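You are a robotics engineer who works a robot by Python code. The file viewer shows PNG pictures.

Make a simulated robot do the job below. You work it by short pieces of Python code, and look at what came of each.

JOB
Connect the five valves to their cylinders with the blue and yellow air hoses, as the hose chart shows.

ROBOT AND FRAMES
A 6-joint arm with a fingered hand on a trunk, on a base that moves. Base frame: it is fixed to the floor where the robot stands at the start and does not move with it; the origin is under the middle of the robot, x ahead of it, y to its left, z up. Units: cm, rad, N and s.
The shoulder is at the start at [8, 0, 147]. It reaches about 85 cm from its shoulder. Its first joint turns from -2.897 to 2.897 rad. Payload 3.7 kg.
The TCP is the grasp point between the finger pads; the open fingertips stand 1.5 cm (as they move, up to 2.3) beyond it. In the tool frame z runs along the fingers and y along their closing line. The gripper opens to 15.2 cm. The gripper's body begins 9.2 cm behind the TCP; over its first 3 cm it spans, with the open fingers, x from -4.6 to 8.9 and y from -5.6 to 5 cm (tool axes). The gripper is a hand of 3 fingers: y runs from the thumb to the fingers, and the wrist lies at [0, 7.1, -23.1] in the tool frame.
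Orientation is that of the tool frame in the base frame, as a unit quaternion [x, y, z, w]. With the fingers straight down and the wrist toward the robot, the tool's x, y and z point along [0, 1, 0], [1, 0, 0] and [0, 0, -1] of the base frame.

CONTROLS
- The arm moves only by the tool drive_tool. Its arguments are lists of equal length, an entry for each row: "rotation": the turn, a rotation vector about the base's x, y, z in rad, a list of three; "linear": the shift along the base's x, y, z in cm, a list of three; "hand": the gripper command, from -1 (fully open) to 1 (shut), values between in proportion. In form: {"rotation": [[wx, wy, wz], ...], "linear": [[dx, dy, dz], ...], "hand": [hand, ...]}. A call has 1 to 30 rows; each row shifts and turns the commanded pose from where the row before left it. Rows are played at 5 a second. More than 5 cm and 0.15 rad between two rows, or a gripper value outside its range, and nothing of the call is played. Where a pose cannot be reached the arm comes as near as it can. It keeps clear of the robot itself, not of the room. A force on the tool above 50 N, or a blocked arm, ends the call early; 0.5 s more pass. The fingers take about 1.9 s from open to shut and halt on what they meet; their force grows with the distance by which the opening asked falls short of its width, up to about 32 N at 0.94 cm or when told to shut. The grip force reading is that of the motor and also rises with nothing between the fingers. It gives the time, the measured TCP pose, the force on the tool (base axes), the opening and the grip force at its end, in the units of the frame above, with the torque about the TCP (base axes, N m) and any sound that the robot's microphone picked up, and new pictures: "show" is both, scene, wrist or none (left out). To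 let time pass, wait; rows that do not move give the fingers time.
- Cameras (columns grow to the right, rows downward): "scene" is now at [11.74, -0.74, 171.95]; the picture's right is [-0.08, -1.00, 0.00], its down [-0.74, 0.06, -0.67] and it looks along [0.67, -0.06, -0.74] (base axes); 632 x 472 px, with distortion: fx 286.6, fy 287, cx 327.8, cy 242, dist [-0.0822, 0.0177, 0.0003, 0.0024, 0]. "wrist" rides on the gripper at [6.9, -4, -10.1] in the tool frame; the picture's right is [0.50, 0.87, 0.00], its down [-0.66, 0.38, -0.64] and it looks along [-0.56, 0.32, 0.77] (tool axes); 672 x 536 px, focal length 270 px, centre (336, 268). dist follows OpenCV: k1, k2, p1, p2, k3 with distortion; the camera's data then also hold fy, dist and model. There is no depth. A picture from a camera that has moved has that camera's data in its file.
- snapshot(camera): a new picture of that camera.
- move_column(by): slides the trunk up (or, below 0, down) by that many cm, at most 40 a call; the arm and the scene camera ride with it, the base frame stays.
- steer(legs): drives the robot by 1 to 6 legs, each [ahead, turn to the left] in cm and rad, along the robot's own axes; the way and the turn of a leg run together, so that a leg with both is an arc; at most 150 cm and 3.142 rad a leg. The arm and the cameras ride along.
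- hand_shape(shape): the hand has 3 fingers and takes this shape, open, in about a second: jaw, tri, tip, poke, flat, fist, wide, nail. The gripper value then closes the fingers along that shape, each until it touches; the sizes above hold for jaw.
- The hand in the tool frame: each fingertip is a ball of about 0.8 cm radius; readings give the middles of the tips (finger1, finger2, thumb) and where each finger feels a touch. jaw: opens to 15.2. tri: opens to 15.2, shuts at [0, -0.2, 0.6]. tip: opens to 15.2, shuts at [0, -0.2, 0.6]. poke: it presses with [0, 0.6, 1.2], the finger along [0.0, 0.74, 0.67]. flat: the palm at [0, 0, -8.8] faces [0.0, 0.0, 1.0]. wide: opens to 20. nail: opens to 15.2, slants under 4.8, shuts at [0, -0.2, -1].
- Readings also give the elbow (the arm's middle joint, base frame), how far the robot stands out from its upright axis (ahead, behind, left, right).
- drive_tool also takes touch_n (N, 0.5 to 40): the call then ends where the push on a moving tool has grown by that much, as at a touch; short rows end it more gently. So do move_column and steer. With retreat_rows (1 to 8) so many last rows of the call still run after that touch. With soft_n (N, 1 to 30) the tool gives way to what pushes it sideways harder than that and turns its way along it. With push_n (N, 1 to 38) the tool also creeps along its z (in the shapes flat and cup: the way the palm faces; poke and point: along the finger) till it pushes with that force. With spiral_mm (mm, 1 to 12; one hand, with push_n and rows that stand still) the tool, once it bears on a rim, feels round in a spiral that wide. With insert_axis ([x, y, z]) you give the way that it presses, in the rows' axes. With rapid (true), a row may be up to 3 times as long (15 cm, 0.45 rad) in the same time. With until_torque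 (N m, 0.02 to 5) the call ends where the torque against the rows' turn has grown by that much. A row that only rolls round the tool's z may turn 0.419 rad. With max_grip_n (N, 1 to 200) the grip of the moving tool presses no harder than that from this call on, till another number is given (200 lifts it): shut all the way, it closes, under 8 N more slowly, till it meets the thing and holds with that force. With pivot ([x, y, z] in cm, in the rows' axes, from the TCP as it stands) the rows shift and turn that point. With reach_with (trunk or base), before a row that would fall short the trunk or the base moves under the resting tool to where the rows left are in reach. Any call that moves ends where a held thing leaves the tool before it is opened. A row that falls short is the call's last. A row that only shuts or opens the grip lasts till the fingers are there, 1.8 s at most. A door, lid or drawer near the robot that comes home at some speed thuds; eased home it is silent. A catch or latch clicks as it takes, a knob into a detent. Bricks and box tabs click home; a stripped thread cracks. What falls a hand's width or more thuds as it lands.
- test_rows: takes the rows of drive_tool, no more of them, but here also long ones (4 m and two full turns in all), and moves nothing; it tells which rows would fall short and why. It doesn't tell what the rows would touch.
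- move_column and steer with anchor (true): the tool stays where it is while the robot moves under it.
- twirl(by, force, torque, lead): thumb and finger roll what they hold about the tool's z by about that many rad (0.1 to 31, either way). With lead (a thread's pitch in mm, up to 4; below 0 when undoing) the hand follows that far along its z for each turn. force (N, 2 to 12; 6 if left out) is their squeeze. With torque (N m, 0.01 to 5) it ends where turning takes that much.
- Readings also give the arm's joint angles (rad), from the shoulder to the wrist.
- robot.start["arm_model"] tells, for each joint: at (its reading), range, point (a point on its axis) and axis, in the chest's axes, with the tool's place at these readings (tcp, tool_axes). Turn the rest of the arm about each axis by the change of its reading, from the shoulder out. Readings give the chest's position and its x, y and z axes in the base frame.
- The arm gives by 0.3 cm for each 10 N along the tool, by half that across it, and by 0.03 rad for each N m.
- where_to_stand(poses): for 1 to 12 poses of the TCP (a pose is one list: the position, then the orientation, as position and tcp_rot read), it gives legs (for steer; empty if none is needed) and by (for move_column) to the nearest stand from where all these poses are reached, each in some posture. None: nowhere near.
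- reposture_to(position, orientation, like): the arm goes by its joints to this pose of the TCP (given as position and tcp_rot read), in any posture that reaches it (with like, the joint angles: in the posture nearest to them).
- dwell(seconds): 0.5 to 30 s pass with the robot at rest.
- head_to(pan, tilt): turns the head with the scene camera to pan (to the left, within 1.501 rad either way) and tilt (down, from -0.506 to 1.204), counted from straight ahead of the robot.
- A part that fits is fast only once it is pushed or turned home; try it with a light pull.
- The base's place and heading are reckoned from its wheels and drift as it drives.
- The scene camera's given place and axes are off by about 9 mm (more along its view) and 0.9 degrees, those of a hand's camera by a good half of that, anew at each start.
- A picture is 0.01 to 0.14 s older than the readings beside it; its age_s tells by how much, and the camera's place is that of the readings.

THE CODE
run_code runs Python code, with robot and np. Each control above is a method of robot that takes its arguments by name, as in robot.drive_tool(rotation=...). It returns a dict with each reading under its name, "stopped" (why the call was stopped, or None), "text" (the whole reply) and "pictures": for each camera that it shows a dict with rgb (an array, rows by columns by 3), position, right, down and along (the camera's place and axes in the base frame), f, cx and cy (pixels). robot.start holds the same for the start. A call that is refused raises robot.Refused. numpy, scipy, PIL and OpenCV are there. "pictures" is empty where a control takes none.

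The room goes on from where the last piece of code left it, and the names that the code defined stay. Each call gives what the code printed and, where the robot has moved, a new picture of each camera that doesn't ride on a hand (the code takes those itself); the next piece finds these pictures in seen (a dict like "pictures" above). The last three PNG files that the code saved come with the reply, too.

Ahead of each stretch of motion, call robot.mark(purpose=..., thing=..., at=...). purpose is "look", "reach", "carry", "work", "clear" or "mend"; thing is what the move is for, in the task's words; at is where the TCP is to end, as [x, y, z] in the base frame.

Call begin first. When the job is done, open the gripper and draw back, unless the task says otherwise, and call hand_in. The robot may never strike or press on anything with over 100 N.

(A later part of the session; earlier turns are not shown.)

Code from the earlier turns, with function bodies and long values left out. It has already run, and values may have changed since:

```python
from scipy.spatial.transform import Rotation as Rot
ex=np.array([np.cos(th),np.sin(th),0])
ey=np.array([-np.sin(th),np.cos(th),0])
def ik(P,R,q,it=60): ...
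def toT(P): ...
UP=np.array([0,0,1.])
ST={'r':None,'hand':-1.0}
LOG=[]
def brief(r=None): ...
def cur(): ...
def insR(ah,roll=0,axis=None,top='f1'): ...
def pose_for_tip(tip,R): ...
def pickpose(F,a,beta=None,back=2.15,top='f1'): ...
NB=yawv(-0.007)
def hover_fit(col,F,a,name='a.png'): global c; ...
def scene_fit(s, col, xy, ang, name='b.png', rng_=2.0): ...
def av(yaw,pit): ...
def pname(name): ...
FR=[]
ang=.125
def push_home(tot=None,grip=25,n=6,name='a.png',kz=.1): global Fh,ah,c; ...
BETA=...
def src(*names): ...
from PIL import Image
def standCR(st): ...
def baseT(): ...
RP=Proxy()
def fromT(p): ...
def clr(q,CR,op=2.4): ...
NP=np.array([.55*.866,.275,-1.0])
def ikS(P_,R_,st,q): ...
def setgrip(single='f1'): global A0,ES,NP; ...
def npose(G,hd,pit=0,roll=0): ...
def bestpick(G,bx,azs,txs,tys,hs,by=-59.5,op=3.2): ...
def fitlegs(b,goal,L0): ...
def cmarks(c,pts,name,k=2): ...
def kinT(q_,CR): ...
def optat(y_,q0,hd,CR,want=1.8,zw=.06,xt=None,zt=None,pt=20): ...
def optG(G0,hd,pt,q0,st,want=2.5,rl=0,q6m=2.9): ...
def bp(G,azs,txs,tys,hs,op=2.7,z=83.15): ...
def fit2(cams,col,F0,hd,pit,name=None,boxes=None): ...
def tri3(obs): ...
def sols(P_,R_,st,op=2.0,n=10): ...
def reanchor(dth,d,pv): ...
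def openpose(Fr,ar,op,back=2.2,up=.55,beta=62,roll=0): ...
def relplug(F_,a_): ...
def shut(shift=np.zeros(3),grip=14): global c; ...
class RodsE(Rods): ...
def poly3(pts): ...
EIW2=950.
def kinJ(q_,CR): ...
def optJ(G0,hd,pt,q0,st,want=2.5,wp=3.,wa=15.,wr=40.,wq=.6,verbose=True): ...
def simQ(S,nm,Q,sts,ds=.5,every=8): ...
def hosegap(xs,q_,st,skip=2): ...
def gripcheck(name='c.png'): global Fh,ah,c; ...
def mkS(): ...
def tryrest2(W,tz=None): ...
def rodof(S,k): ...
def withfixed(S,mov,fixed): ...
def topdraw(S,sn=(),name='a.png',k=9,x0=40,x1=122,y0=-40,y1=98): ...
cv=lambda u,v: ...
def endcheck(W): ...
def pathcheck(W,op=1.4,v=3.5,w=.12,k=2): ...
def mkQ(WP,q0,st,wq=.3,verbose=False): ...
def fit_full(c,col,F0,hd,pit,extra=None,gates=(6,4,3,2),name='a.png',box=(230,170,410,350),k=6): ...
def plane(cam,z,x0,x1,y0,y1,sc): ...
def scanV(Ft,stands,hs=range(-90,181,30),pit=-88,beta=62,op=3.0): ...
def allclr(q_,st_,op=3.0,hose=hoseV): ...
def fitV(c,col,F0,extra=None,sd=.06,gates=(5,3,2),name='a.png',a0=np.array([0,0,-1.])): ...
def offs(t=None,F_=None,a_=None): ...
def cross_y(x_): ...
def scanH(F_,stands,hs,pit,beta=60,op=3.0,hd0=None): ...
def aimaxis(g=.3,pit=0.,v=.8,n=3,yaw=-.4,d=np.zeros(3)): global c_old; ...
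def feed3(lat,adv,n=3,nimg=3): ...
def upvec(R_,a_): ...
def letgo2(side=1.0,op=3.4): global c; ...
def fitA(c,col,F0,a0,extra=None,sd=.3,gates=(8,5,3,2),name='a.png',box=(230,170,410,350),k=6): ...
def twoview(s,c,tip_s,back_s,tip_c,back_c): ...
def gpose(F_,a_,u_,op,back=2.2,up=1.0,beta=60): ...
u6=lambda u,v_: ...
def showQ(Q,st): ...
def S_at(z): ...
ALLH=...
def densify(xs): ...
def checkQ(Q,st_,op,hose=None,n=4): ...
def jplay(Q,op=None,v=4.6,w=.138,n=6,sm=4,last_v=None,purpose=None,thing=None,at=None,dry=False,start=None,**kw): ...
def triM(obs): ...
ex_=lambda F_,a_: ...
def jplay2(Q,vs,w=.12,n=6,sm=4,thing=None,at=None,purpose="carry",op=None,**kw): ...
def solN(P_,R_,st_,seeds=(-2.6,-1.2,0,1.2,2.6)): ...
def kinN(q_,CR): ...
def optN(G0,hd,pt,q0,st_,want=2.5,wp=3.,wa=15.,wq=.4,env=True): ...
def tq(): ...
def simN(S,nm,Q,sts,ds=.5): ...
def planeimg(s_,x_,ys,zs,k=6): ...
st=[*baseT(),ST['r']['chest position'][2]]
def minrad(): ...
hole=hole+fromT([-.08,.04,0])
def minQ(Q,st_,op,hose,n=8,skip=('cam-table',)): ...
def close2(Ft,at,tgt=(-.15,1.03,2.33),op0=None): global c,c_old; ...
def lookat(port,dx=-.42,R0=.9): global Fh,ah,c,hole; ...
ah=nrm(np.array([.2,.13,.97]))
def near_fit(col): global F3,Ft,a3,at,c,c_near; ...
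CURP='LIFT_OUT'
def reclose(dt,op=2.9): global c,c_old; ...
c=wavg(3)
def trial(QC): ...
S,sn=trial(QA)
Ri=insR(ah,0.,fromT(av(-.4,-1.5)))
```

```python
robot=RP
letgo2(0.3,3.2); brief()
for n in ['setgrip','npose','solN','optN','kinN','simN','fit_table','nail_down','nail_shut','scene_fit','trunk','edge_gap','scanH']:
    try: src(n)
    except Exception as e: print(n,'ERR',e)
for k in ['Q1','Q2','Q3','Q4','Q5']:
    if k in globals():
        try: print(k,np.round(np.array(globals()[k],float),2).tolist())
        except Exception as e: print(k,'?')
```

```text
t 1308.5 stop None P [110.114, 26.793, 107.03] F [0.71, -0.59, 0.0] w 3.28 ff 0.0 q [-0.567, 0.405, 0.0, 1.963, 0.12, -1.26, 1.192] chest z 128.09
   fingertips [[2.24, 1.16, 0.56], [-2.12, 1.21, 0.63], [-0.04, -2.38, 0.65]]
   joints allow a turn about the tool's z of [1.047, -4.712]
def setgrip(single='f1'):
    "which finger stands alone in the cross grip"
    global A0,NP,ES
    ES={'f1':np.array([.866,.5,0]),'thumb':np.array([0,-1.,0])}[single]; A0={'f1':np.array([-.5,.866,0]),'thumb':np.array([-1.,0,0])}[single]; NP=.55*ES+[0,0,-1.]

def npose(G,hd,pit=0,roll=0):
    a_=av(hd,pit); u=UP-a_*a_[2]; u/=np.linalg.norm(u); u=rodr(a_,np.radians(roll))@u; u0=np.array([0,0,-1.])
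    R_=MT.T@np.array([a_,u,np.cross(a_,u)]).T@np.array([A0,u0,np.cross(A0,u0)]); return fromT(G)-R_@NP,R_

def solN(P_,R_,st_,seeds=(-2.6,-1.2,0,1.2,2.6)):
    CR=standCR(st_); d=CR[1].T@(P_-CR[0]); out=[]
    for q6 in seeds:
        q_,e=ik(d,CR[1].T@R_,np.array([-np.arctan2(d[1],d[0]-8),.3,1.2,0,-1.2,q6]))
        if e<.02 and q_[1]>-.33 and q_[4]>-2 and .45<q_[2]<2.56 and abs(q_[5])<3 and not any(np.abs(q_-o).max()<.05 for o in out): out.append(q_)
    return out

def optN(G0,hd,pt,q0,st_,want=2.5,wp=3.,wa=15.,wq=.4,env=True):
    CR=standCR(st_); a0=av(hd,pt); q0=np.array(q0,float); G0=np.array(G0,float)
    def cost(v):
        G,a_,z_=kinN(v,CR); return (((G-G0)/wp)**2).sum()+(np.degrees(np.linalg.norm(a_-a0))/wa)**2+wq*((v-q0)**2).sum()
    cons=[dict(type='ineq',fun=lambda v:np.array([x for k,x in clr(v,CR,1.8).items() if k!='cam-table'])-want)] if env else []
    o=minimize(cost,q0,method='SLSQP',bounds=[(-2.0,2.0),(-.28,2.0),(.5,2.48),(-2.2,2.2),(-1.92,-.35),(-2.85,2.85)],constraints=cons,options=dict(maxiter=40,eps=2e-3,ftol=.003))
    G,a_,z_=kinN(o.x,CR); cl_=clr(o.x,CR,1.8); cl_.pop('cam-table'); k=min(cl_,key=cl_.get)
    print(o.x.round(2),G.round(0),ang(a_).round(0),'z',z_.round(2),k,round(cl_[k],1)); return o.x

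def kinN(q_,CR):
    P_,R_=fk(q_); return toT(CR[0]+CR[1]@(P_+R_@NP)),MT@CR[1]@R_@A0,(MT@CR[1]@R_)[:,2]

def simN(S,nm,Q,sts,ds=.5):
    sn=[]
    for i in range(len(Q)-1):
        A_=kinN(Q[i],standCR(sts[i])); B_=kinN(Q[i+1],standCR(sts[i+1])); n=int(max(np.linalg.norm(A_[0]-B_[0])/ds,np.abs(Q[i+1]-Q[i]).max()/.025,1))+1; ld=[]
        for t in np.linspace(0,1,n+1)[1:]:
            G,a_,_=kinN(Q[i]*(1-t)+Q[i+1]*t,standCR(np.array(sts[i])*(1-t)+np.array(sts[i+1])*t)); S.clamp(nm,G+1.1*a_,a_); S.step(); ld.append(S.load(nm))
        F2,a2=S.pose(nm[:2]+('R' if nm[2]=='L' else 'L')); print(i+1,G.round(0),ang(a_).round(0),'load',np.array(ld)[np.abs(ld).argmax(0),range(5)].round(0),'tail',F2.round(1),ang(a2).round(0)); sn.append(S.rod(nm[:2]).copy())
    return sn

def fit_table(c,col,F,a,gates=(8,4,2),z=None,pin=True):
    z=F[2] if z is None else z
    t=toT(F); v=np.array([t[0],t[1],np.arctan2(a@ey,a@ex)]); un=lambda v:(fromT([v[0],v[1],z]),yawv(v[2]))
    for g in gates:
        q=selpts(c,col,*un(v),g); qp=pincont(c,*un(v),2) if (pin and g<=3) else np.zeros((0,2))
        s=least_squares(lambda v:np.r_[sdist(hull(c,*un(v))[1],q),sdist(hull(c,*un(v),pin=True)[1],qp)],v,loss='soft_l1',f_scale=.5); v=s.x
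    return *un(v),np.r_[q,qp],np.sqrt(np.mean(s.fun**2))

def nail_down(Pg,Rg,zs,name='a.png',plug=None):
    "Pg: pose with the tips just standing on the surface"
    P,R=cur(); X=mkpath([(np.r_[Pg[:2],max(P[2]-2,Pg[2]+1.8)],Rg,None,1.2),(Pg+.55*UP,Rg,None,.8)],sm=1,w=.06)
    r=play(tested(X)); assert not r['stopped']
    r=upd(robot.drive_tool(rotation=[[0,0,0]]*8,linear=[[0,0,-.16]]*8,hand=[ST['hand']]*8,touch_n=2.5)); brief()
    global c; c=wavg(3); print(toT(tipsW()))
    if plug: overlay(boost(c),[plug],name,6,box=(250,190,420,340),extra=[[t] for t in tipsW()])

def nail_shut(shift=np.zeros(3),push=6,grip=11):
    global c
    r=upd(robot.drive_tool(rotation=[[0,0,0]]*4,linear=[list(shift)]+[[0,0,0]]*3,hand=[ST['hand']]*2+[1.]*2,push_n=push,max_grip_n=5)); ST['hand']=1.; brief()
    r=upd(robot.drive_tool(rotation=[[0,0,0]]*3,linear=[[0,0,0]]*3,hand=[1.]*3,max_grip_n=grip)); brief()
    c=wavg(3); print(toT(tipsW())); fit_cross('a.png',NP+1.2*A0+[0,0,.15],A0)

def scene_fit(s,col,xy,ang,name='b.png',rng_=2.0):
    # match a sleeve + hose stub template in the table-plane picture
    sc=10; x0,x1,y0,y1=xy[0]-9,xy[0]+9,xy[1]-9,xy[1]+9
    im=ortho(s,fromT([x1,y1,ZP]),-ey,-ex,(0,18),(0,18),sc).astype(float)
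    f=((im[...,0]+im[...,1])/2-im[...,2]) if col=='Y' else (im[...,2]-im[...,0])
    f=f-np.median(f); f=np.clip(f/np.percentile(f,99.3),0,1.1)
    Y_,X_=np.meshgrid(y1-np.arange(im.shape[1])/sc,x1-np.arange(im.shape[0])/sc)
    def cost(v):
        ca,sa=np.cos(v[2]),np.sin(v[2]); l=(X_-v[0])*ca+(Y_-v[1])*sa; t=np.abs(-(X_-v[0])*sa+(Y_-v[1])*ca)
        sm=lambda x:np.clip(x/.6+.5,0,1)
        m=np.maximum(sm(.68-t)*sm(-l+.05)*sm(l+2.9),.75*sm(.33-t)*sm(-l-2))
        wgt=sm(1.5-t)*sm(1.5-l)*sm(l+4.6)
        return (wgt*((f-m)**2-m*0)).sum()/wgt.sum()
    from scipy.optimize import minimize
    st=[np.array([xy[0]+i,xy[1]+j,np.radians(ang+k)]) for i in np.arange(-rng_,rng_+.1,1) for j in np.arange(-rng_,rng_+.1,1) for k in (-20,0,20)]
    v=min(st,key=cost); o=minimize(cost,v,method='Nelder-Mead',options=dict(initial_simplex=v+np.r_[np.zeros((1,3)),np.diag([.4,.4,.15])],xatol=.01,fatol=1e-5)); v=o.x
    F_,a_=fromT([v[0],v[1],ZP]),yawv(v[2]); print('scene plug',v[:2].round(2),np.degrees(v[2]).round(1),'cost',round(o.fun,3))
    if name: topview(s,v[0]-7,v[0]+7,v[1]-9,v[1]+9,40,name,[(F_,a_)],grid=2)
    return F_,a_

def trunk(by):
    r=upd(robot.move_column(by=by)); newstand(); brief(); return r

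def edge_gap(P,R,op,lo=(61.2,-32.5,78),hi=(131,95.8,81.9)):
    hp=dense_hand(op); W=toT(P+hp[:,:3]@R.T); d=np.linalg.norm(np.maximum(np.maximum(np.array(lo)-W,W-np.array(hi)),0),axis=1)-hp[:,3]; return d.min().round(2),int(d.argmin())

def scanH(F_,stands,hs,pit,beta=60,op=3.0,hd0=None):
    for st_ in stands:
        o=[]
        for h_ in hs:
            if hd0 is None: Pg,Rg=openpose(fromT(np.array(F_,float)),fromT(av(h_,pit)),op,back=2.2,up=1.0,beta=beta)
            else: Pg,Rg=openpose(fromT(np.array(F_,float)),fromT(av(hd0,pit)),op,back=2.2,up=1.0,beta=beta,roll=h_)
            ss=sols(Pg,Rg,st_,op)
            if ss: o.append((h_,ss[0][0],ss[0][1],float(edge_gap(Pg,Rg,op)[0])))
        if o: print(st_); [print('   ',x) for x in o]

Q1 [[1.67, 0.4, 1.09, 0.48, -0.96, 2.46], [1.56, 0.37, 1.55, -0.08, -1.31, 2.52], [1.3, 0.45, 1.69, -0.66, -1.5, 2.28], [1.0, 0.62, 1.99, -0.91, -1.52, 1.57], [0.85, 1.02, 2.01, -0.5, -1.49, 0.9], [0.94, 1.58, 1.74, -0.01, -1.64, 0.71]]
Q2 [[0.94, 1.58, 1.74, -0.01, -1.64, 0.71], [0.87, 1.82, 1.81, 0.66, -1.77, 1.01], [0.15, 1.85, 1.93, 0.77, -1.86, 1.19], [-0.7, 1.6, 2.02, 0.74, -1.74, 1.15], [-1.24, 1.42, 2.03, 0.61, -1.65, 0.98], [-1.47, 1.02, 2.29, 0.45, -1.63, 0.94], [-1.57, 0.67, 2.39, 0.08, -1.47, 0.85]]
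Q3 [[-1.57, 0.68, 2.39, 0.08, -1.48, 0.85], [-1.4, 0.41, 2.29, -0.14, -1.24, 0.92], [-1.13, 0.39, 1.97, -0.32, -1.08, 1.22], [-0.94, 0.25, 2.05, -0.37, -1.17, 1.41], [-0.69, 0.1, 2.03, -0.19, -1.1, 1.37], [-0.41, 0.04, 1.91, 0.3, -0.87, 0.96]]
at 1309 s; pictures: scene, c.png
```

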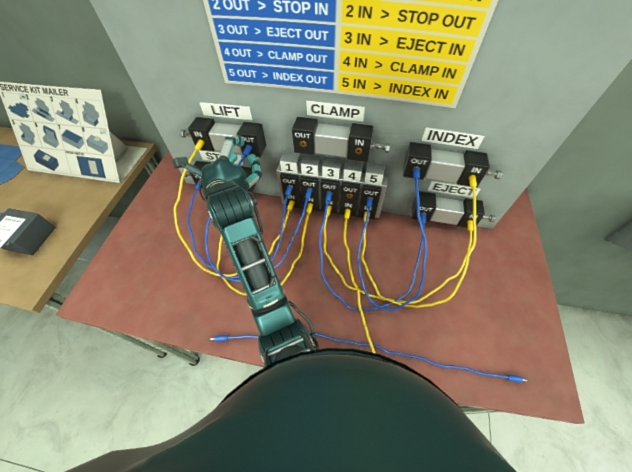

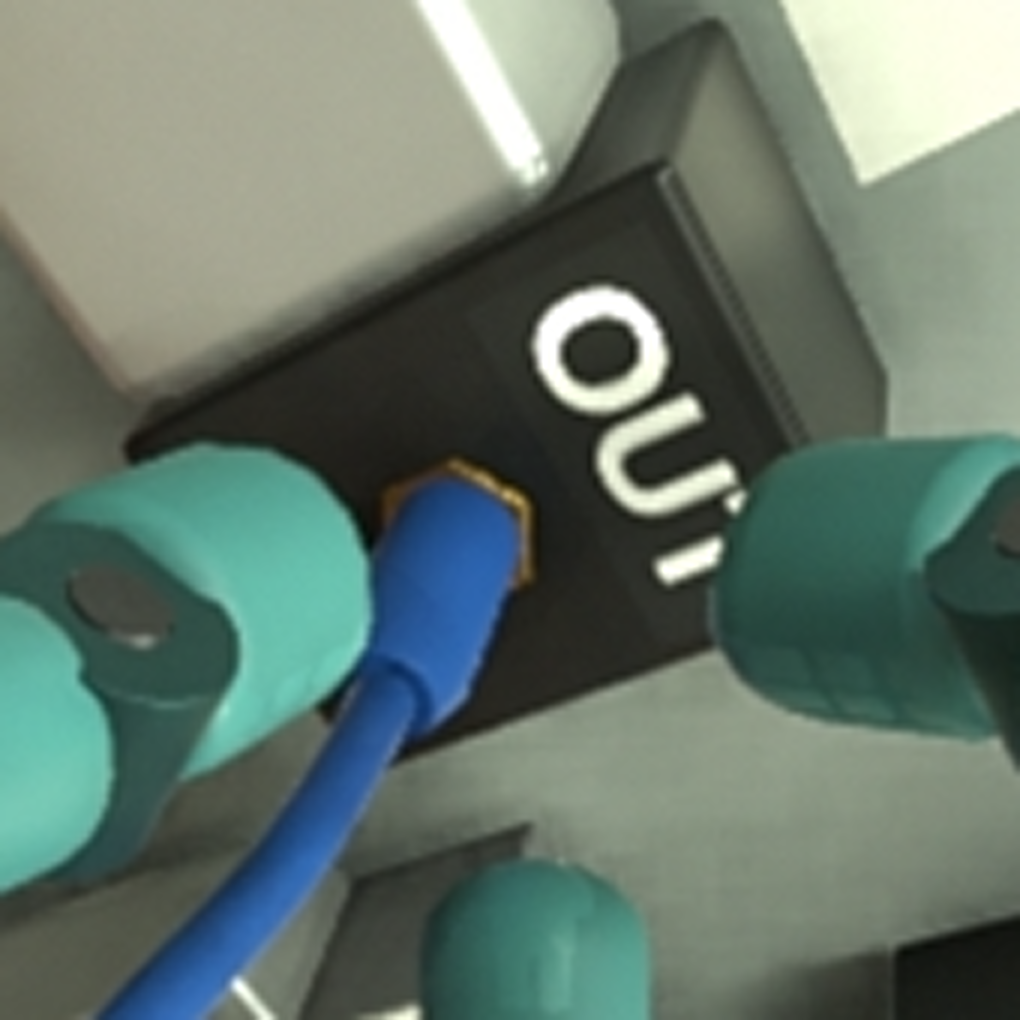

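```python
robot=RP
ALLH['Bc']=rodof(S,'Bc')
sc_=savg(4) if 'savg' in globals() else robot.snapshot(camera='scene')['pictures']['scene']
try:
    F1,a1=scene_fit(sc_,'B',(68.3,-19.7),-90)
except Exception as e:
    import traceback; traceback.print_exc()
print(st,baseT())
G4=toT(F1-1.2*a1); G4[2]=81.9+.8; hd4=ang(toT(a1))[0]; print(G4,hd4)
for zc in (128.2,124):
  s_=list(st[:3])+[zc]
  for single in ('f1','thumb'):
    setgrip(single)
    for rev in (0,180):
        for nm_,G_ in (('pick',G4),('drop',np.array([68,-39.5,83.]))):
            P_,R_=npose(G_,hd4+rev); o=solN(P_,R_,s_)
            print(zc,single,rev,nm_,[(q_.round(2).tolist(),round(clr(q_,standCR(s_),2.)['arm-table'],1)) for q_ in o])
for F_,pit in (((68,-40.5,79.5),-30),((68,-41.5,77.5),-42),((66,-40.5,79.5),-30)):
    print(F_,pit); scanH(F_,[list(st[:3])+[z] for z in (128.2,124)],(-30,-15,0,15,30),pit,beta=65,op=3.3,hd0=-90)
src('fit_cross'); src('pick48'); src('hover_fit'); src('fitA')
```

```text
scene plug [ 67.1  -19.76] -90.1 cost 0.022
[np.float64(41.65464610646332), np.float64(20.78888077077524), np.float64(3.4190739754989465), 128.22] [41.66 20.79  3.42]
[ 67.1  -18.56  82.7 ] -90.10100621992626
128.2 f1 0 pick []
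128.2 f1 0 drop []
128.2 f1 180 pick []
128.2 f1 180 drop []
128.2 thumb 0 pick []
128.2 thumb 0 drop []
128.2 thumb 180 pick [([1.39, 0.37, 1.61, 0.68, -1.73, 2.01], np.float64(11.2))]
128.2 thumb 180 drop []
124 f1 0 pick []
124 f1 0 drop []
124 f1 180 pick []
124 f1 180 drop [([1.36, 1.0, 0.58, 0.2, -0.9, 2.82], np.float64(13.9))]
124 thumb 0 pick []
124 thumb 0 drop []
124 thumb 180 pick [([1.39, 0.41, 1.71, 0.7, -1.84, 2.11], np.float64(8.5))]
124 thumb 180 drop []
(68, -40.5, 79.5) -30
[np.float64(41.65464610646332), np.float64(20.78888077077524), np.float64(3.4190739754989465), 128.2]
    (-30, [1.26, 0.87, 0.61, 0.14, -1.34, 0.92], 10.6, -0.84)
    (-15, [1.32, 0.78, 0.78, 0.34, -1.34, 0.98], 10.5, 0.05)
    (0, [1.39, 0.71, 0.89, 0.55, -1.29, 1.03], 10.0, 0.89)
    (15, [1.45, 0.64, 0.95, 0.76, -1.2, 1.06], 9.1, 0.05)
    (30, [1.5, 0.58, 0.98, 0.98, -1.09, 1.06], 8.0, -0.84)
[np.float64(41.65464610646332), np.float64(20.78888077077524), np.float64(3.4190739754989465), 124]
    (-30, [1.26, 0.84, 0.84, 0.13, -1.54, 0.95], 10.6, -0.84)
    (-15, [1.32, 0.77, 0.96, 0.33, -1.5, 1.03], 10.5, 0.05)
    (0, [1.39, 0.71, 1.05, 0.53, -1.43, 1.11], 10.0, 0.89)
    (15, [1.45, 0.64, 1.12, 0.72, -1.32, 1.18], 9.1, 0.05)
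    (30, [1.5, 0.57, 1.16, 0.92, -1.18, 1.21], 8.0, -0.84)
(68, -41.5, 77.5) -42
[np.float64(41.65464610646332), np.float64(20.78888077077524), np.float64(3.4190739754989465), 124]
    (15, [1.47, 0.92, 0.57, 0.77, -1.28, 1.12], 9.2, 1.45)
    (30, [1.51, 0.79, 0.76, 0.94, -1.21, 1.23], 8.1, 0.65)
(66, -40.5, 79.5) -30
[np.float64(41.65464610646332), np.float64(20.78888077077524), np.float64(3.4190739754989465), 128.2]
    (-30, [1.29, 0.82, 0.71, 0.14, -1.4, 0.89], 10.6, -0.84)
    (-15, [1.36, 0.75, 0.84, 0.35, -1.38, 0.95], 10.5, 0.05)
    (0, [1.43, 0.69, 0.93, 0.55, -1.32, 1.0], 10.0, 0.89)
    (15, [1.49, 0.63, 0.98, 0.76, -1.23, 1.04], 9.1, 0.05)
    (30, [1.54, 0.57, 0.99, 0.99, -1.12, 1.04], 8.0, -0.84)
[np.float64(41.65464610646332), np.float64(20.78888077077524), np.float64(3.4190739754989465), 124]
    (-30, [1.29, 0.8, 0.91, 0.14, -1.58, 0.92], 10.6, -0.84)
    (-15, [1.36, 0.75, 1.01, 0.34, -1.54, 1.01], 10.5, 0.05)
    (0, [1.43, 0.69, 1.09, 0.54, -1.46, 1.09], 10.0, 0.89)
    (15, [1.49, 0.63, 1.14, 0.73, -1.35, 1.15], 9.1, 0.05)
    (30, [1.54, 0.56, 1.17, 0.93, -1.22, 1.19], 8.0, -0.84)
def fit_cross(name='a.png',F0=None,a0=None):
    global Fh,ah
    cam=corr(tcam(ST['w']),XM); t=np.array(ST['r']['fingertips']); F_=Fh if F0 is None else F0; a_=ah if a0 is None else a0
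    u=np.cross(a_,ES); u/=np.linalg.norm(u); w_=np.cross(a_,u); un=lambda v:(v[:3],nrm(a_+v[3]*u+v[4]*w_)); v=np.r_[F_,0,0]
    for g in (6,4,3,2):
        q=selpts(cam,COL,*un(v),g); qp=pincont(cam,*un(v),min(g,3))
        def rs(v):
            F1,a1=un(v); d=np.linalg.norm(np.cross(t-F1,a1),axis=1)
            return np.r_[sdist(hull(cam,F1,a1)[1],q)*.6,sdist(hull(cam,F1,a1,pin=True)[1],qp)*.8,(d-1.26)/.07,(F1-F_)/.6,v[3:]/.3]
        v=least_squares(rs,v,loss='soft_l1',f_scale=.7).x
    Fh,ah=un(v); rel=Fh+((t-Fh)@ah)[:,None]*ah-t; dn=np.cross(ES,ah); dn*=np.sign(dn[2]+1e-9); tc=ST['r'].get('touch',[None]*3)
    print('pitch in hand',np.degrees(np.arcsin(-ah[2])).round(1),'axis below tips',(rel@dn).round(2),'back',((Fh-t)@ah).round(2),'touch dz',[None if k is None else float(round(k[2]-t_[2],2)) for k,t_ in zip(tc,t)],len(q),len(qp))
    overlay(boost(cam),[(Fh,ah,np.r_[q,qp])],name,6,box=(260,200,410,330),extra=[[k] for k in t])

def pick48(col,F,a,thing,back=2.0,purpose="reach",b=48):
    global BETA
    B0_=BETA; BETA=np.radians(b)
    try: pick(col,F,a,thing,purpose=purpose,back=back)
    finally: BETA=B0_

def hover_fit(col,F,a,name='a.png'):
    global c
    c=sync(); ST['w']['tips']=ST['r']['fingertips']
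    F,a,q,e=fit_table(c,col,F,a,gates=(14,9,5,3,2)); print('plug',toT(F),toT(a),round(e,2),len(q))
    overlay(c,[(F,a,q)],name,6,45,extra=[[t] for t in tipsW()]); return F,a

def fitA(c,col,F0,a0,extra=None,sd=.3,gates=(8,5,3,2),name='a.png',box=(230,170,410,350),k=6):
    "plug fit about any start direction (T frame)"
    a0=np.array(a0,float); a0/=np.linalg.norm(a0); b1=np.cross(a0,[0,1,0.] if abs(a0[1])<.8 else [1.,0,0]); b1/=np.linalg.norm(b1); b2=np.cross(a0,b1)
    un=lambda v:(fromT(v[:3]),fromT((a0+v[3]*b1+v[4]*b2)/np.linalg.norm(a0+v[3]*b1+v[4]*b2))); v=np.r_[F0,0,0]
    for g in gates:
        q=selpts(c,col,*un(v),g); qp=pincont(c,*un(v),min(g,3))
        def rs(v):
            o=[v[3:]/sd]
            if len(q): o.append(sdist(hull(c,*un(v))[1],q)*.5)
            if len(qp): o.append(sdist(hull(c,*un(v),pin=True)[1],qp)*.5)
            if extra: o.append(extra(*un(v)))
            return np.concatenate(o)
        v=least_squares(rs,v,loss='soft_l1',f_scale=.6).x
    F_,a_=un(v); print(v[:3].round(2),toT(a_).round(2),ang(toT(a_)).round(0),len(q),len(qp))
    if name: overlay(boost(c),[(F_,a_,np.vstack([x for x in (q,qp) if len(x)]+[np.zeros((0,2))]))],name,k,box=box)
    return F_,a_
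at 1309 s; pictures: b.png
```

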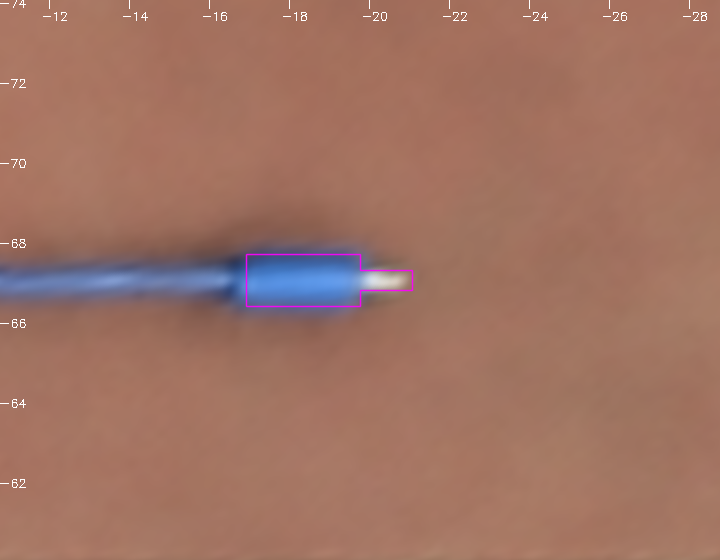

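```python
robot=RP
import inspect,re
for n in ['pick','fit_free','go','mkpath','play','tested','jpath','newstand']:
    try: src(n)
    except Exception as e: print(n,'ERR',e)
print(BETA)
s_=list(st[:3])+[128.2]; CR=standCR(s_)
def setgrip(single='f1'):
    global A0,NP,ES
    ES={'f1':np.array([.866,.5,0]),'thumb':np.array([0,-1.,0]),'f2':np.array([-.866,.5,0])}[single]; A0={'f1':np.array([-.5,.866,0]),'thumb':np.array([-1.,0,0]),'f2':np.array([.5,.866,0])}[single]; NP=.55*ES+[0,0,-1.]
for single in ('f1','thumb','f2'):
    setgrip(single)
    for rev in (0,180):
        P_,R_=npose(G4,hd4+rev); o=[]
        for q6 in (-2.6,-1.2,0,1.2,2.6):
            q_,e=ik(CR[1].T@(P_-CR[0]),CR[1].T@R_,np.array([1.1,.3,1.4,0,-1.5,q6]))
            if e<.05 and not any(np.abs(q_-x).max()<.05 for x in o): o.append(q_)
        print(single,rev,[x.round(2).tolist() for x in o])
```

```text
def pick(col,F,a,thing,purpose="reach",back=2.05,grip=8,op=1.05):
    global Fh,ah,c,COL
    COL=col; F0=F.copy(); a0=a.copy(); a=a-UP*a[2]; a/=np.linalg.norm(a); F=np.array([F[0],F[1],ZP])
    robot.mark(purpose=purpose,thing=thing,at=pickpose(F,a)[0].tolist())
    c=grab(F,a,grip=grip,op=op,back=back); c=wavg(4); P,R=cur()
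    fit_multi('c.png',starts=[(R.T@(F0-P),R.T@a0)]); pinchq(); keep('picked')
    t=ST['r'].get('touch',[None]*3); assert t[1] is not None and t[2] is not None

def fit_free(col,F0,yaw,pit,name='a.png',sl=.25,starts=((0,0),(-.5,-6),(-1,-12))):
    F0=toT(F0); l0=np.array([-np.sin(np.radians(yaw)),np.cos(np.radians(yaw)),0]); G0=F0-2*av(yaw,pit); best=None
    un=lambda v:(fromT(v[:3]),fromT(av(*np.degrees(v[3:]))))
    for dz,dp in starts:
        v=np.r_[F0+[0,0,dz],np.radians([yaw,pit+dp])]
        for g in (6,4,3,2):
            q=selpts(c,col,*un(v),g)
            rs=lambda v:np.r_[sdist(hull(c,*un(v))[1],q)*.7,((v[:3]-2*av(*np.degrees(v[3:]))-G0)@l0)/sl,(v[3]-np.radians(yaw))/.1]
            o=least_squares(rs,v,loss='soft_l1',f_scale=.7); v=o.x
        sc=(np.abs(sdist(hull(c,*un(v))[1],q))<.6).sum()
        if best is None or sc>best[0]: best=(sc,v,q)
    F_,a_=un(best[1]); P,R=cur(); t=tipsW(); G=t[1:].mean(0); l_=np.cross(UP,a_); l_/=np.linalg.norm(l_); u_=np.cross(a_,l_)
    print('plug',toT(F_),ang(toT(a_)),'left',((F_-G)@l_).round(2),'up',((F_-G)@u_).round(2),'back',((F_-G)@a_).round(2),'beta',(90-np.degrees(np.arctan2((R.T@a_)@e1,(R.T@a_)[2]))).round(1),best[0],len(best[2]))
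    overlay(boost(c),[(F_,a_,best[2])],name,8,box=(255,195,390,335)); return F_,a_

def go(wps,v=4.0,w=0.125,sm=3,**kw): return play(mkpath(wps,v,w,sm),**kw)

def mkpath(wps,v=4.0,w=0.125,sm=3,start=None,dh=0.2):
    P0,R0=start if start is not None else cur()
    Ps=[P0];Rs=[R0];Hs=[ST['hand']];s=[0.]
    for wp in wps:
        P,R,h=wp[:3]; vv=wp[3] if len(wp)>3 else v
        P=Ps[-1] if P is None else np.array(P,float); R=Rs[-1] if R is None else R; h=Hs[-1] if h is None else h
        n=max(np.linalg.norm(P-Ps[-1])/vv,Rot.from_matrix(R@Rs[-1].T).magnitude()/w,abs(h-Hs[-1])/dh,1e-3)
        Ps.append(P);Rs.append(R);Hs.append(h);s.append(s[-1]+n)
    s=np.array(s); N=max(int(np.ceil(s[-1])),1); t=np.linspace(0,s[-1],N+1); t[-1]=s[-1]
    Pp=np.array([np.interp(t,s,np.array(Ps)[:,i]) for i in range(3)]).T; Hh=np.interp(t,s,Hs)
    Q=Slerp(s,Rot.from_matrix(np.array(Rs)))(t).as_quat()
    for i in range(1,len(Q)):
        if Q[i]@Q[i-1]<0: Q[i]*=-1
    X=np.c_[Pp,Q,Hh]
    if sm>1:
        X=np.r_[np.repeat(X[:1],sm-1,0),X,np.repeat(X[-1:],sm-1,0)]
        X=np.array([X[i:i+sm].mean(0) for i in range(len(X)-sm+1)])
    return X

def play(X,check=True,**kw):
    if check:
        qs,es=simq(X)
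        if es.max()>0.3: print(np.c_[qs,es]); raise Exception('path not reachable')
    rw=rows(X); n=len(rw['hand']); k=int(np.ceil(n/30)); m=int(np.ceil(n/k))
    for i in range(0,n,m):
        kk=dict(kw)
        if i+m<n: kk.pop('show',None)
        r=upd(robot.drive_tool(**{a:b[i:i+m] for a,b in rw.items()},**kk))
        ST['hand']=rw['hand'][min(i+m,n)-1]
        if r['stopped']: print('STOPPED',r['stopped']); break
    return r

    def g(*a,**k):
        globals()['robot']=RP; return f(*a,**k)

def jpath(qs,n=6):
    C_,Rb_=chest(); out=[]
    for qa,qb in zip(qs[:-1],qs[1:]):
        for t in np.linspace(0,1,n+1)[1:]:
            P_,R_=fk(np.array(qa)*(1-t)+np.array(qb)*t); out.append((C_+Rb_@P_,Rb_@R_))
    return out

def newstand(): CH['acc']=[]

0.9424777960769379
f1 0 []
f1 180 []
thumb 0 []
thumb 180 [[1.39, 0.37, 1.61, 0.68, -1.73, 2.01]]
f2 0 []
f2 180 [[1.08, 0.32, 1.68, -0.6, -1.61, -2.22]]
at 1309 s; pictures: none, as the robot has not moved
```

```python
robot=RP
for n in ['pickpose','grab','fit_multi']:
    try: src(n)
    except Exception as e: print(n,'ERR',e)
for i,f in list(enumerate(FR))[94:]:
    P_,R_=f['pose']; print(i,f['lbl'],f['col'],f['r']['time'],'F',toT(P_+R_@f['Fh']).round(1),ang(toT(R_@f['ah'])).round(0),'q',np.round(f['r']['joint angles'],2)[[0,1,3,4,5,6]],'cz',f['r']['chest position'][2],f['r']['shape'])
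print(type(LOG),len(LOG), type(LOG[-1]))
try:
    for l in LOG:
        r_=l if isinstance(l,dict) else l[0]
        if 1205<r_['time']<1240: print(r_['time'],toT(np.array(r_['position'])).round(1),np.round(r_['joint angles'],2)[[0,1,3,4,5,6]],r_['chest position'][2],r_['grip_width'],r_['shape'])
except Exception as e: print('ERR',e,str(LOG[-1])[:300])
BETA0=BETA; BETA=np.radians(48)
Pp,Rp=pickpose(F1,a1)[:2]; print(toT(Pp),sols(Pp,Rp,st)); 
for F_ in ((67.5,-30,82.9),(68,-40,82.6)):
    P_,R_=pickpose(fromT(np.array(F_,float)),a1)[:2]; print(F_,sols(P_,R_,st))
BETA=BETA0
```

```text
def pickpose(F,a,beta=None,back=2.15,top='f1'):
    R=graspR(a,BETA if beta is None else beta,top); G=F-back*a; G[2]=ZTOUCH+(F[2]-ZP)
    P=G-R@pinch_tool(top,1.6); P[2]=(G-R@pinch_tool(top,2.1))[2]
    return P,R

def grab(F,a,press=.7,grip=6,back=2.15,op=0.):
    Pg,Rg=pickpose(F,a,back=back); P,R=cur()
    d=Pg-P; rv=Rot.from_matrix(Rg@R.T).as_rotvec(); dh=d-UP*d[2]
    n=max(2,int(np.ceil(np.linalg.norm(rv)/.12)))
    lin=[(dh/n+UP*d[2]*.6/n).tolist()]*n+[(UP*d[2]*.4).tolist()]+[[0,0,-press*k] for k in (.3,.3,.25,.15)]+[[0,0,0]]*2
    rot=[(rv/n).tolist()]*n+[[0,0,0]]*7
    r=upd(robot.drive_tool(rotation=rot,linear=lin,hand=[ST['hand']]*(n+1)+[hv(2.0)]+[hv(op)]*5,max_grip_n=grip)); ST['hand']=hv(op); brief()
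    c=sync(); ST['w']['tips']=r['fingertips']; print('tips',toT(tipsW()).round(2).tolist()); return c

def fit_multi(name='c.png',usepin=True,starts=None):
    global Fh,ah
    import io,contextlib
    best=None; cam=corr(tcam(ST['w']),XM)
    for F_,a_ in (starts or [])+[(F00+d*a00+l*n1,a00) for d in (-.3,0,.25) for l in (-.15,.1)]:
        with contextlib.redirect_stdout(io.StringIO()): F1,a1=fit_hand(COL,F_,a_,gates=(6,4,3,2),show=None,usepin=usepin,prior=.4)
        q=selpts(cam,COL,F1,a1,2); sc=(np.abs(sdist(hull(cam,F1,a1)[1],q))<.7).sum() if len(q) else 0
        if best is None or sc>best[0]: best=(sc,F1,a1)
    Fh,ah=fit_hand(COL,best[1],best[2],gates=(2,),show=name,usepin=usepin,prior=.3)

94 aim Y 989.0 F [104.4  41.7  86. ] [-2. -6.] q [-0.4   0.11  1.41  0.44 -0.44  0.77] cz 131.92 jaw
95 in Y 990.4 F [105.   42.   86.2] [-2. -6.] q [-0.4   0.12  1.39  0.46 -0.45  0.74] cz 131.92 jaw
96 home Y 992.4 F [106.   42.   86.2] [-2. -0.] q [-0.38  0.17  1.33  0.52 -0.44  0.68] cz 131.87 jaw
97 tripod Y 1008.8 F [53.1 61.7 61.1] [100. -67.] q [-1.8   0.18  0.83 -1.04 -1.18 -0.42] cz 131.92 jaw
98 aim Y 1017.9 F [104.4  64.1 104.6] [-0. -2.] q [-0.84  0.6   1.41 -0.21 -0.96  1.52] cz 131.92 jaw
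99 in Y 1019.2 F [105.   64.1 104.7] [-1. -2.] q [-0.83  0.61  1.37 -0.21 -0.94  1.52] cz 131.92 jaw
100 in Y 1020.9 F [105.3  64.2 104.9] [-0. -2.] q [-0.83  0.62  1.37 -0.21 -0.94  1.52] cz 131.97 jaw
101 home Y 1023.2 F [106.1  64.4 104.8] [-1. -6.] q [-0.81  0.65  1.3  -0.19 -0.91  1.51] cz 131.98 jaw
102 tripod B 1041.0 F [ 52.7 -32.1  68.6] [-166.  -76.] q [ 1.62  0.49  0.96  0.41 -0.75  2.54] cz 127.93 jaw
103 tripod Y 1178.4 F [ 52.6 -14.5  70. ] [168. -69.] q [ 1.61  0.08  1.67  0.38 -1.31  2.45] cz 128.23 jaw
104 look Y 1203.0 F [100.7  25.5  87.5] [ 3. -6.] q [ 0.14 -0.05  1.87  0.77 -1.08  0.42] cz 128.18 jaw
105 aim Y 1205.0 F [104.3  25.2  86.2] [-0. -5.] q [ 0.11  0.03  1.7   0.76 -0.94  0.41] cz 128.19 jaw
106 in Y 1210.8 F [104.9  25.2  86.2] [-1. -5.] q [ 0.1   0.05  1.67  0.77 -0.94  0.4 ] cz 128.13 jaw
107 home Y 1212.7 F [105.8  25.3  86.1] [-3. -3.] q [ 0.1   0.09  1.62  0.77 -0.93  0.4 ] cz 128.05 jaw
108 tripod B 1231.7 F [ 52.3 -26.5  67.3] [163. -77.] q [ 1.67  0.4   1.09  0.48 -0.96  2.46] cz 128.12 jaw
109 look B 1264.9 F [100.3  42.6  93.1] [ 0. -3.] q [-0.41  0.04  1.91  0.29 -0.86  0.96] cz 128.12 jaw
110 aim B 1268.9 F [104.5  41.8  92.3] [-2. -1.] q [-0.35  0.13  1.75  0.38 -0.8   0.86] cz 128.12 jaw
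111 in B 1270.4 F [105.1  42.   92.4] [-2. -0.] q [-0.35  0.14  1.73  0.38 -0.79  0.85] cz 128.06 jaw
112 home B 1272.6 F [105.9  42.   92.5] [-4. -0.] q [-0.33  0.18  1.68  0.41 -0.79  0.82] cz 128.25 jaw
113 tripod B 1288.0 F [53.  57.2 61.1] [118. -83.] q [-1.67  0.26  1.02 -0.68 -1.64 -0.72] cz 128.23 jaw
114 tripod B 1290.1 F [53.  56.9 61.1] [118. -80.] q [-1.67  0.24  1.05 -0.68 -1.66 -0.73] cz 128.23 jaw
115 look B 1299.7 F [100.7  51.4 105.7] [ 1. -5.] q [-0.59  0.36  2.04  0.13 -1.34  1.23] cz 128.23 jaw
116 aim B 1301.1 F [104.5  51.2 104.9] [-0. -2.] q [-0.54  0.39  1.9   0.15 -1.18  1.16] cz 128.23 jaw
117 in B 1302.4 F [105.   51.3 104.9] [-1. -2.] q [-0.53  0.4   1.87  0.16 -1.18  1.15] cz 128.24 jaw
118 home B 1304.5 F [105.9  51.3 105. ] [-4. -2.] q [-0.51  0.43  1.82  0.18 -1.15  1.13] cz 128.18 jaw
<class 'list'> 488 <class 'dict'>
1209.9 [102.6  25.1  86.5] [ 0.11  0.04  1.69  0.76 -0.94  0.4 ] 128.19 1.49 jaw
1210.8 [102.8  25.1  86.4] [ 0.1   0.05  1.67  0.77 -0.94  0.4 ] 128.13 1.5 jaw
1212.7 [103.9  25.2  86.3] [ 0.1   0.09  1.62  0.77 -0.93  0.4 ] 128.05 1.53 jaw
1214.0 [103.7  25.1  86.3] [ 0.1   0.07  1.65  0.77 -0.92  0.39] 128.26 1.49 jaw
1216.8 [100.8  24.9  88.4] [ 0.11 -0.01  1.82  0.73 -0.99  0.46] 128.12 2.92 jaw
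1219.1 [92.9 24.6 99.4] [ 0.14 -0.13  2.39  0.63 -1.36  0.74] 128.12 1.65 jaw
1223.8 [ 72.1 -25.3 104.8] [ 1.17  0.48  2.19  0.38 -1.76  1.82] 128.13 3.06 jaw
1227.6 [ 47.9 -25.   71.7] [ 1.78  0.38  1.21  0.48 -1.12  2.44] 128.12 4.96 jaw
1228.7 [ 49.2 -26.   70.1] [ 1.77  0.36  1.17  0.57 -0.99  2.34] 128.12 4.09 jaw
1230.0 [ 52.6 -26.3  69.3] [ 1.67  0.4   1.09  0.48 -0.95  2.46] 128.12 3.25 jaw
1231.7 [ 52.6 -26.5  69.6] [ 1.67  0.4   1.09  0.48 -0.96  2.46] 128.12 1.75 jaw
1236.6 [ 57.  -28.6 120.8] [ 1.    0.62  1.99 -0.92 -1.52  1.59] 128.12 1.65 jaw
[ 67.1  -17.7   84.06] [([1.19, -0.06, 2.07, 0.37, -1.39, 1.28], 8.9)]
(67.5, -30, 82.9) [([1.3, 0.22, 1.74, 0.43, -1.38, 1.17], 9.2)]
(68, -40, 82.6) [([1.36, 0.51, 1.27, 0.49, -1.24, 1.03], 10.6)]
at 1309 s; pictures: none, as the robot has not moved
```

```python
robot=RP
for i,f in enumerate(FR[:94]):
    if f['lbl'] in ('tripod','picked'):
        P_,R_=f['pose']; print(i,f['lbl'],f['col'],f['r']['time'],'F',toT(P_+R_@f['Fh']).round(1),ang(toT(R_@f['ah'])).round(0),'q',np.round(f['r']['joint angles'],2)[[0,1,3,4,5,6]],'cz',f['r']['chest position'][2])
b4=ALLH['B4'].copy(); print(b4[[0,1,-2,-1]].round(1))
for yE in (-39,-41,-43,-45):
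    x=np.array([[67.1,yE+72*(1-k/25),82.4] for k in range(26)])
    S_=RodsE({'B4':x},fixed=(),eiw=EIW2)
    for i in range(150): S_.step()
    F_,a_=S_.pose('B4R'); print(yE,F_.round(1),ang(a_).round(0))
    scanH(F_,[list(st[:3])+[z] for z in (128.2,124,121)],(0,),ang(a_)[1],beta=65,op=3.3,hd0=-90)
```

```text
3 picked Y 188.0 F [78.5 57.9 82.5] [102.  -2.] q [-0.56  0.27  1.13  0.68 -1.77 -0.39] cz 140.05
11 picked Y 214.8 F [ 81.2 -29.6  82.8] [-76.  -2.] q [ 1.14  0.34  0.79  0.86 -0.68  0.37] cz 145.45
21 picked Y 248.9 F [ 82.2 -18.2  82.7] [-64.  -1.] q [ 1.1   0.02  1.24  0.8  -0.9   0.34] cz 145.25
24 tripod Y 256.8 F [ 73.7 -18.2  84. ] [-72.  -7.] q [ 1.33 -0.14  1.35  0.96 -0.87  0.04] cz 145.35
30 picked B 276.2 F [ 73.2 -17.9  82.7] [-73.  -2.] q [ 1.3  -0.12  1.4   0.8  -0.95  0.32] cz 145.35
32 tripod B 280.3 F [ 68.5 -19.7  83.9] [-76.  19.] q [ 1.38 -0.15  1.35  0.93 -0.73  0.17] cz 145.32
33 tripod B 284.1 F [ 67.6 -21.4  84. ] [-106.   -7.] q [ 1.18 -0.15  1.37  0.64 -0.48  0.71] cz 145.32
39 picked B 304.0 F [73.1 51.  82.6] [84. -1.] q [-0.48 -0.05  1.32  0.73 -1.6  -0.36] cz 145.48
41 tripod B 307.8 F [68.1 51.9 84.1] [94. -0.] q [-0.51 -0.08  1.3   0.78 -1.63 -0.57] cz 145.29
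48 picked B 329.2 F [91.2 57.9 82.7] [70. -0.] q [-0.47  0.39  0.92  0.79 -1.47 -0.18] cz 140.41
50 tripod B 333.5 F [82.7 60.3 82.9] [96.  1.] q [-0.52  0.3   1.    0.82 -1.58 -0.39] cz 140.33
51 picked B 348.1 F [77.5 58.5 82.6] [91. -1.] q [-0.65  0.23  1.24  0.66 -1.77 -0.16] cz 140.23
53 tripod B 353.0 F [68.3 51.9 83.9] [85. -2.] q [-0.53 -0.2   1.62  0.83 -1.69 -0.33] cz 140.22
54 tripod B 356.4 F [68.4 51.9 83.5] [81. -2.] q [-0.56 -0.23  1.64  0.84 -1.6  -0.27] cz 140.28
55 tripod B 358.6 F [69.2 53.2 83.7] [ 73. -11.] q [-0.62 -0.26  1.67  0.86 -1.49 -0.17] cz 140.28
56 picked B 368.6 F [72.2 53.2 82.6] [81. -1.] q [-0.66 -0.1   1.64  0.71 -1.68  0.05] cz 140.26
58 tripod B 375.5 F [67.7 52.1 83.9] [89. -9.] q [-0.57 -0.21  1.64  0.83 -1.64 -0.26] cz 140.32
63 picked B 411.3 F [90.3 86.4 82.7] [72. -1.] q [-0.39  0.29  1.35  0.71 -1.86  0.01] cz 135.17
64 tripod B 421.5 F [ 88.9 102.   79.9] [ 77. -30.] q [-0.79  0.94  0.43  0.5  -1.71  0.16] cz 129.01
69 picked Y 445.3 F [64.6 87.4 82.7] [88. -2.] q [-0.83 -0.21  1.8   0.72 -1.69  0.11] cz 138.88
70 tripod Y 452.5 F [ 64.9 103.   79. ] [ 88. -42.] q [-1.19  0.46  0.97  0.58 -1.61  0.48] cz 138.89
75 picked Y 478.4 F [61.7  7.4 82.6] [-114.   -4.] q [ 1.34  0.05  1.28  0.42 -0.7   1.15] cz 145.32
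77 tripod Y 488.5 F [68.6 26.1 83.6] [-84. -17.] q [ 1.2  -0.45  1.63  0.82 -0.68  0.39] cz 145.45
82 picked B 521.7 F [75.7 30.4 82.7] [-59.  -2.] q [ 1.12 -0.36  1.58  0.78 -1.01  0.31] cz 147.16
84 tripod B 528.7 F [82.3 25.4 83.7] [-54.  -3.] q [ 1.14 -0.15  1.18  1.16 -0.89 -0.37] cz 147.2
89 tripod Y 865.8 F [53.9 -1.7 67.6] [156. -76.] q [ 0.53  0.5   0.76 -0.53 -1.82 -0.57] cz 131.87
92 tripod Y 951.1 F [53.5 52.3 34. ] [131. -76.] q [-0.43  0.18  1.34  1.02 -1.21  2.25] cz 92.01
[[ 65.3  51.2  82.5]
 [ 65.9  48.4  82.5]
 [ 68.4 -16.9  82.5]
 [ 68.3 -19.7  82.5]]
-39 [ 67.1 -38.3  81.1] [-90. -11.]
[np.float64(41.65464610646332), np.float64(20.78888077077524), np.float64(3.4190739754989465), 128.2]
    (0, [1.36, 0.38, 1.34, 0.49, -1.1, 0.94], 7.1, -0.86)
[np.float64(41.65464610646332), np.float64(20.78888077077524), np.float64(3.4190739754989465), 124]
    (0, [1.36, 0.4, 1.48, 0.46, -1.24, 1.02], 6.9, -0.86)
[np.float64(41.65464610646332), np.float64(20.78888077077524), np.float64(3.4190739754989465), 121]
    (0, [1.36, 0.42, 1.56, 0.45, -1.33, 1.07], 4.8, -0.86)
-41 [ 67.1 -39.6  78.6] [-90. -28.]
[np.float64(41.65464610646332), np.float64(20.78888077077524), np.float64(3.4190739754989465), 128.2]
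    (0, [1.4, 0.63, 0.99, 0.54, -1.27, 1.01], 8.6, -0.39)
[np.float64(41.65464610646332), np.float64(20.78888077077524), np.float64(3.4190739754989465), 124]
    (0, [1.4, 0.63, 1.15, 0.52, -1.41, 1.09], 8.6, -0.39)
[np.float64(41.65464610646332), np.float64(20.78888077077524), np.float64(3.4190739754989465), 121]
    (0, [1.4, 0.64, 1.24, 0.52, -1.5, 1.14], 8.5, -0.39)
-43 [ 67.1 -39.7  74.8] [-90. -46.]
-45 [ 67.1 -41.8  74.8] [-90. -46.]
at 1309 s; pictures: none, as the robot has not moved
```

```python
robot=RP
for i0,t0,t1 in ((63,405,422),(69,440,453)):
    f=FR[i0]; print('Fh',f['Fh'].round(2),f['ah'].round(2))
    for l in LOG:
        if t0<l['time']<t1:
            P_=np.array(l['position']); R_=Rot.from_quat(l['tcp_rot']).as_matrix(); print(l['time'],'F',toT(P_+R_@f['Fh']).round(1),ang(toT(R_@f['ah'])).round(0),'zaxis',ang(toT(R_[:,2])).round(0),'w',l['grip_width'],'ff',l['finger_force'],'cz',l['chest position'][2])
for F_,pit in (((67,-40.5,79.7),-30),((67,-41.3,79.),-36),((67,-42,78.3),-42)):
    print(F_,pit); 
    for b_ in (62,70): scanH(F_,[list(st[:3])+[z] for z in (128.2,124)],(0,),pit,beta=b_,op=3.3,hd0=-90)
HP_=np.vstack([densify(v) for k,v in ALLH.items() if k!='B4']); print(HP_.shape)
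q0=np.array(ST['r']['joint angles'])[[0,1,3,4,5,6]]; P,R=cur()
BETA=np.radians(48); Pp,Rp=pickpose(F1,a1,back=2.0); BETA=BETA0
qh=ikS(Pp+2.6*UP,Rp,st,np.array([1.19,-.06,2.07,.37,-1.39,1.28])); print(qh); qh=qh[0]
qa=ikS(P+4.5*UP-3*NB,R,st,q0)[0]; qb=ikS(P+9*UP-9*NB-3*ey,R,st,qa)[0]
qm=np.array([.3,.35,2.3,.25,-1.65,1.3]); qn=ikS(Pp+16*UP+4*ey+3*ex,Rp,st,qh)[0]
QR=[q0,qa,qb,qm,qn,qh]; checkQ(QR,st,3.2,HP_)
```

```text
Fh [0.29 0.26 2.06] [0.55 0.36 0.75]
405.5 F [110.3  88.1 108.1] [-43. -29.] zaxis [-51. -69.] w 2.76 ff 0.0 cz 134.99
409.4 F [90.6 86.3 84.4] [72.  5.] zaxis [ 74. -36.] w 2.76 ff 0.1 cz 134.99
411.3 F [90.2 86.4 82.6] [72. -1.] zaxis [ 75. -42.] w 2.17 ff 8.1 cz 135.17
413.9 F [ 88.4 102.7  81.8] [80. -5.] zaxis [ 82. -46.] w 1.57 ff 4.0 cz 135.11
415.3 F [ 88.6 102.6  81.2] [80. -5.] zaxis [ 82. -46.] w 2.53 ff 0.0 cz 135.11
416.4 F [ 88.6 102.7  81.2] [80. -5.] zaxis [ 82. -46.] w 2.61 ff 0.1 cz 132.22
417.5 F [ 88.9 102.5  80.2] [ 79. -13.] zaxis [ 81. -54.] w 2.59 ff 0.0 cz 132.05
418.7 F [ 88.8 102.5  80.2] [ 79. -13.] zaxis [ 81. -54.] w 2.58 ff 0.1 cz 129.25
419.9 F [ 88.7 102.1  79.8] [ 84. -20.] zaxis [ 86. -61.] w 2.67 ff 0.1 cz 129.01
421.5 F [ 88.7 102.3  79.7] [ 84. -20.] zaxis [ 86. -61.] w 1.47 ff 10.3 cz 129.01
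Fh [0.32 0.27 2.26] [0.54 0.34 0.77]
443.3 F [65.2 87.1 84.1] [87. -2.] zaxis [ 89. -42.] w 2.71 ff 0.0 cz 138.87
445.3 F [64.6 87.4 82.6] [88. -2.] zaxis [ 89. -42.] w 1.87 ff 7.6 cz 138.88
448.6 F [ 65.  103.2  79.2] [ 90. -23.] zaxis [ 93. -63.] w 1.54 ff 4.0 cz 138.89
450.5 F [ 64.8 103.1  78.8] [ 90. -23.] zaxis [ 93. -63.] w 2.54 ff 0.1 cz 138.89
452.5 F [ 65.  103.1  78.6] [ 90. -23.] zaxis [ 93. -63.] w 1.37 ff 14.5 cz 138.89
(67, -40.5, 79.7) -30
[np.float64(41.65464610646332), np.float64(20.78888077077524), np.float64(3.4190739754989465), 128.2]
    (0, [1.41, 0.75, 0.83, 0.56, -1.33, 1.03], 10.6, 1.25)
[np.float64(41.65464610646332), np.float64(20.78888077077524), np.float64(3.4190739754989465), 124]
    (0, [1.41, 0.75, 1.0, 0.54, -1.47, 1.12], 10.6, 1.25)
[np.float64(41.65464610646332), np.float64(20.78888077077524), np.float64(3.4190739754989465), 128.2]
    (0, [1.4, 0.62, 1.03, 0.53, -1.26, 1.0], 9.4, 0.59)
[np.float64(41.65464610646332), np.float64(20.78888077077524), np.float64(3.4190739754989465), 124]
    (0, [1.4, 0.63, 1.18, 0.52, -1.4, 1.08], 9.4, 0.59)
(67, -41.3, 79.0) -36
[np.float64(41.65464610646332), np.float64(20.78888077077524), np.float64(3.4190739754989465), 124]
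    (0, [1.43, 0.91, 0.69, 0.57, -1.43, 1.08], 10.9, 2.27)
[np.float64(41.65464610646332), np.float64(20.78888077077524), np.float64(3.4190739754989465), 128.2]
    (0, [1.41, 0.76, 0.78, 0.56, -1.27, 0.99], 9.9, 1.64)
[np.float64(41.65464610646332), np.float64(20.78888077077524), np.float64(3.4190739754989465), 124]
    (0, [1.41, 0.75, 0.97, 0.54, -1.42, 1.08], 9.9, 1.64)
(67, -42, 78.3) -42
[np.float64(41.65464610646332), np.float64(20.78888077077524), np.float64(3.4190739754989465), 124]
    (0, [1.43, 0.91, 0.66, 0.57, -1.38, 1.04], 10.2, 2.69)
(684, 3)
(array([ 1.19, -0.02,  2.14,  0.36, -1.49,  1.32]), np.float64(0.0), 'arm-table', np.float64(9.2))
[-0.62  0.44  2.13  0.07 -1.46  1.25] [ 98.  52. 112.] [-4. -2.] -1 armT,handT,hand-hose,arm-hose,env [12.2 23.4  1.5  9.9  0.4] hand-cyl
[-0.68  0.45  2.43  0.02 -1.77  1.28] [ 92.  49. 116.] [-4. -2.] -1 armT,handT,hand-hose,arm-hose,env [12.7 28.   5.3 15.7  4.9] hand-cyl
[ 0.3   0.35  2.3   0.25 -1.65  1.3 ] [ 99.   6. 108.] [-49. -12.] 0 armT,handT,hand-hose,arm-hose,env [11.2 23.7  2.1 11.2 -0.3] hand-cyl
[ 1.02  0.22  2.5   0.28 -2.01  1.62] [ 71. -14. 100.] [-100.  -33.] -6 armT,handT,hand-hose,arm-hose,env [ 9.6 16.1  1.8 10.6  7. ] hand-cyl
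[ 1.19 -0.02  2.14  0.36 -1.49  1.32] [ 68. -18.  87.] [-101.  -34.] -7 armT,handT,hand-hose,arm-hose,env [ 9.2  2.6 13.3 11.   9.2] arm-table
at 1309 s; pictures: none, as the robot has not moved
```

```python
robot=RP
qa=ikS(P+4.0*UP-4*NB,R,st,q0)[0]; qb=ikS(P+9*UP-10*NB-3*ey,R,st,qa)[0]
qm1=np.array([0.05,.50,2.47,.1,-1.88,1.3]); qm2=np.array([.75,.38,2.42,.25,-1.9,1.4]); qn=ikS(Pp+11*UP+1*ey+2*ex,Rp,st,qh)[0]
QR=[q0,qa,qb,qm1,qm2,qn,qh]; checkQ(QR,st,3.0,HP_)
m=minQ(QR[2:-1],st,3.0,HP_); print(m)
if m.min()>=3:
    CURP='4OUT'; COL='B'
    r=jplay2(QR,[1.6,2.5,4,4,3.5,2.2],thing="the blue hose for valve 4 OUT",purpose="reach",op=2.75)
    F1,a1=hover_fit('B',F1,a1)
    Image.fromarray(c['rgb']).resize((1008,804),Image.LANCZOS).save('b.png')
```

```text
[-0.64  0.41  2.16  0.05 -1.46  1.26] [ 97.  52. 111.] [-4. -2.] -1 armT,handT,hand-hose,arm-hose,env [12.1 23.3  1.3 10.   0.6] hand-cyl
[-0.7   0.45  2.45 -0.   -1.79  1.29] [ 91.  49. 116.] [-4. -2.] -1 armT,handT,hand-hose,arm-hose,env [12.3 27.7  5.1 16.1  5.9] hand-cyl
[ 0.05  0.5   2.47  0.1  -1.88  1.3 ] [ 99.  15. 117.] [-42.  -4.] 0 armT,handT,hand-hose,arm-hose,env [13.  31.4 10.8 14.   4.4] hand-cyl
[ 0.75  0.38  2.42  0.25 -1.9   1.4 ] [ 85. -12. 108.] [-77. -18.] -3 armT,handT,hand-hose,arm-hose,env [11.6 24.1  7.4 11.3  4.3] hand-cyl
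[ 1.11  0.13  2.34  0.32 -1.8   1.49] [ 70. -17.  95.] [-101.  -34.] -7 armT,handT,hand-hose,arm-hose,env [ 9.3 11.   9.4 11.   9.3] arm-table
[ 1.19 -0.02  2.14  0.36 -1.49  1.32] [ 68. -18.  87.] [-101.  -34.] -7 armT,handT,hand-hose,arm-hose,env [ 9.2  2.6 13.8 10.9  9.2] arm-table
[4.2 6.9]
rows 37
t 1316.7 stop None P [61.301, -32.55, 86.58] F [-0.09, -0.4, 0.3] w 2.7 ff 0.0 q [1.189, -0.023, 0.0, 2.143, 0.358, -1.491, 1.319] chest z 128.22
   fingertips [[1.94, 1.06, 0.52], [-1.85, 1.15, 0.51], [0.07, -2.31, 0.71]]
   joints allow a turn about the tool's z of [1.396, -0.873]
plug [ 67.65 -20.31  82.56] [-0.15 -0.99 -0.  ] 0.64 52
at 1317 s; pictures: scene, a.png, b.png
```

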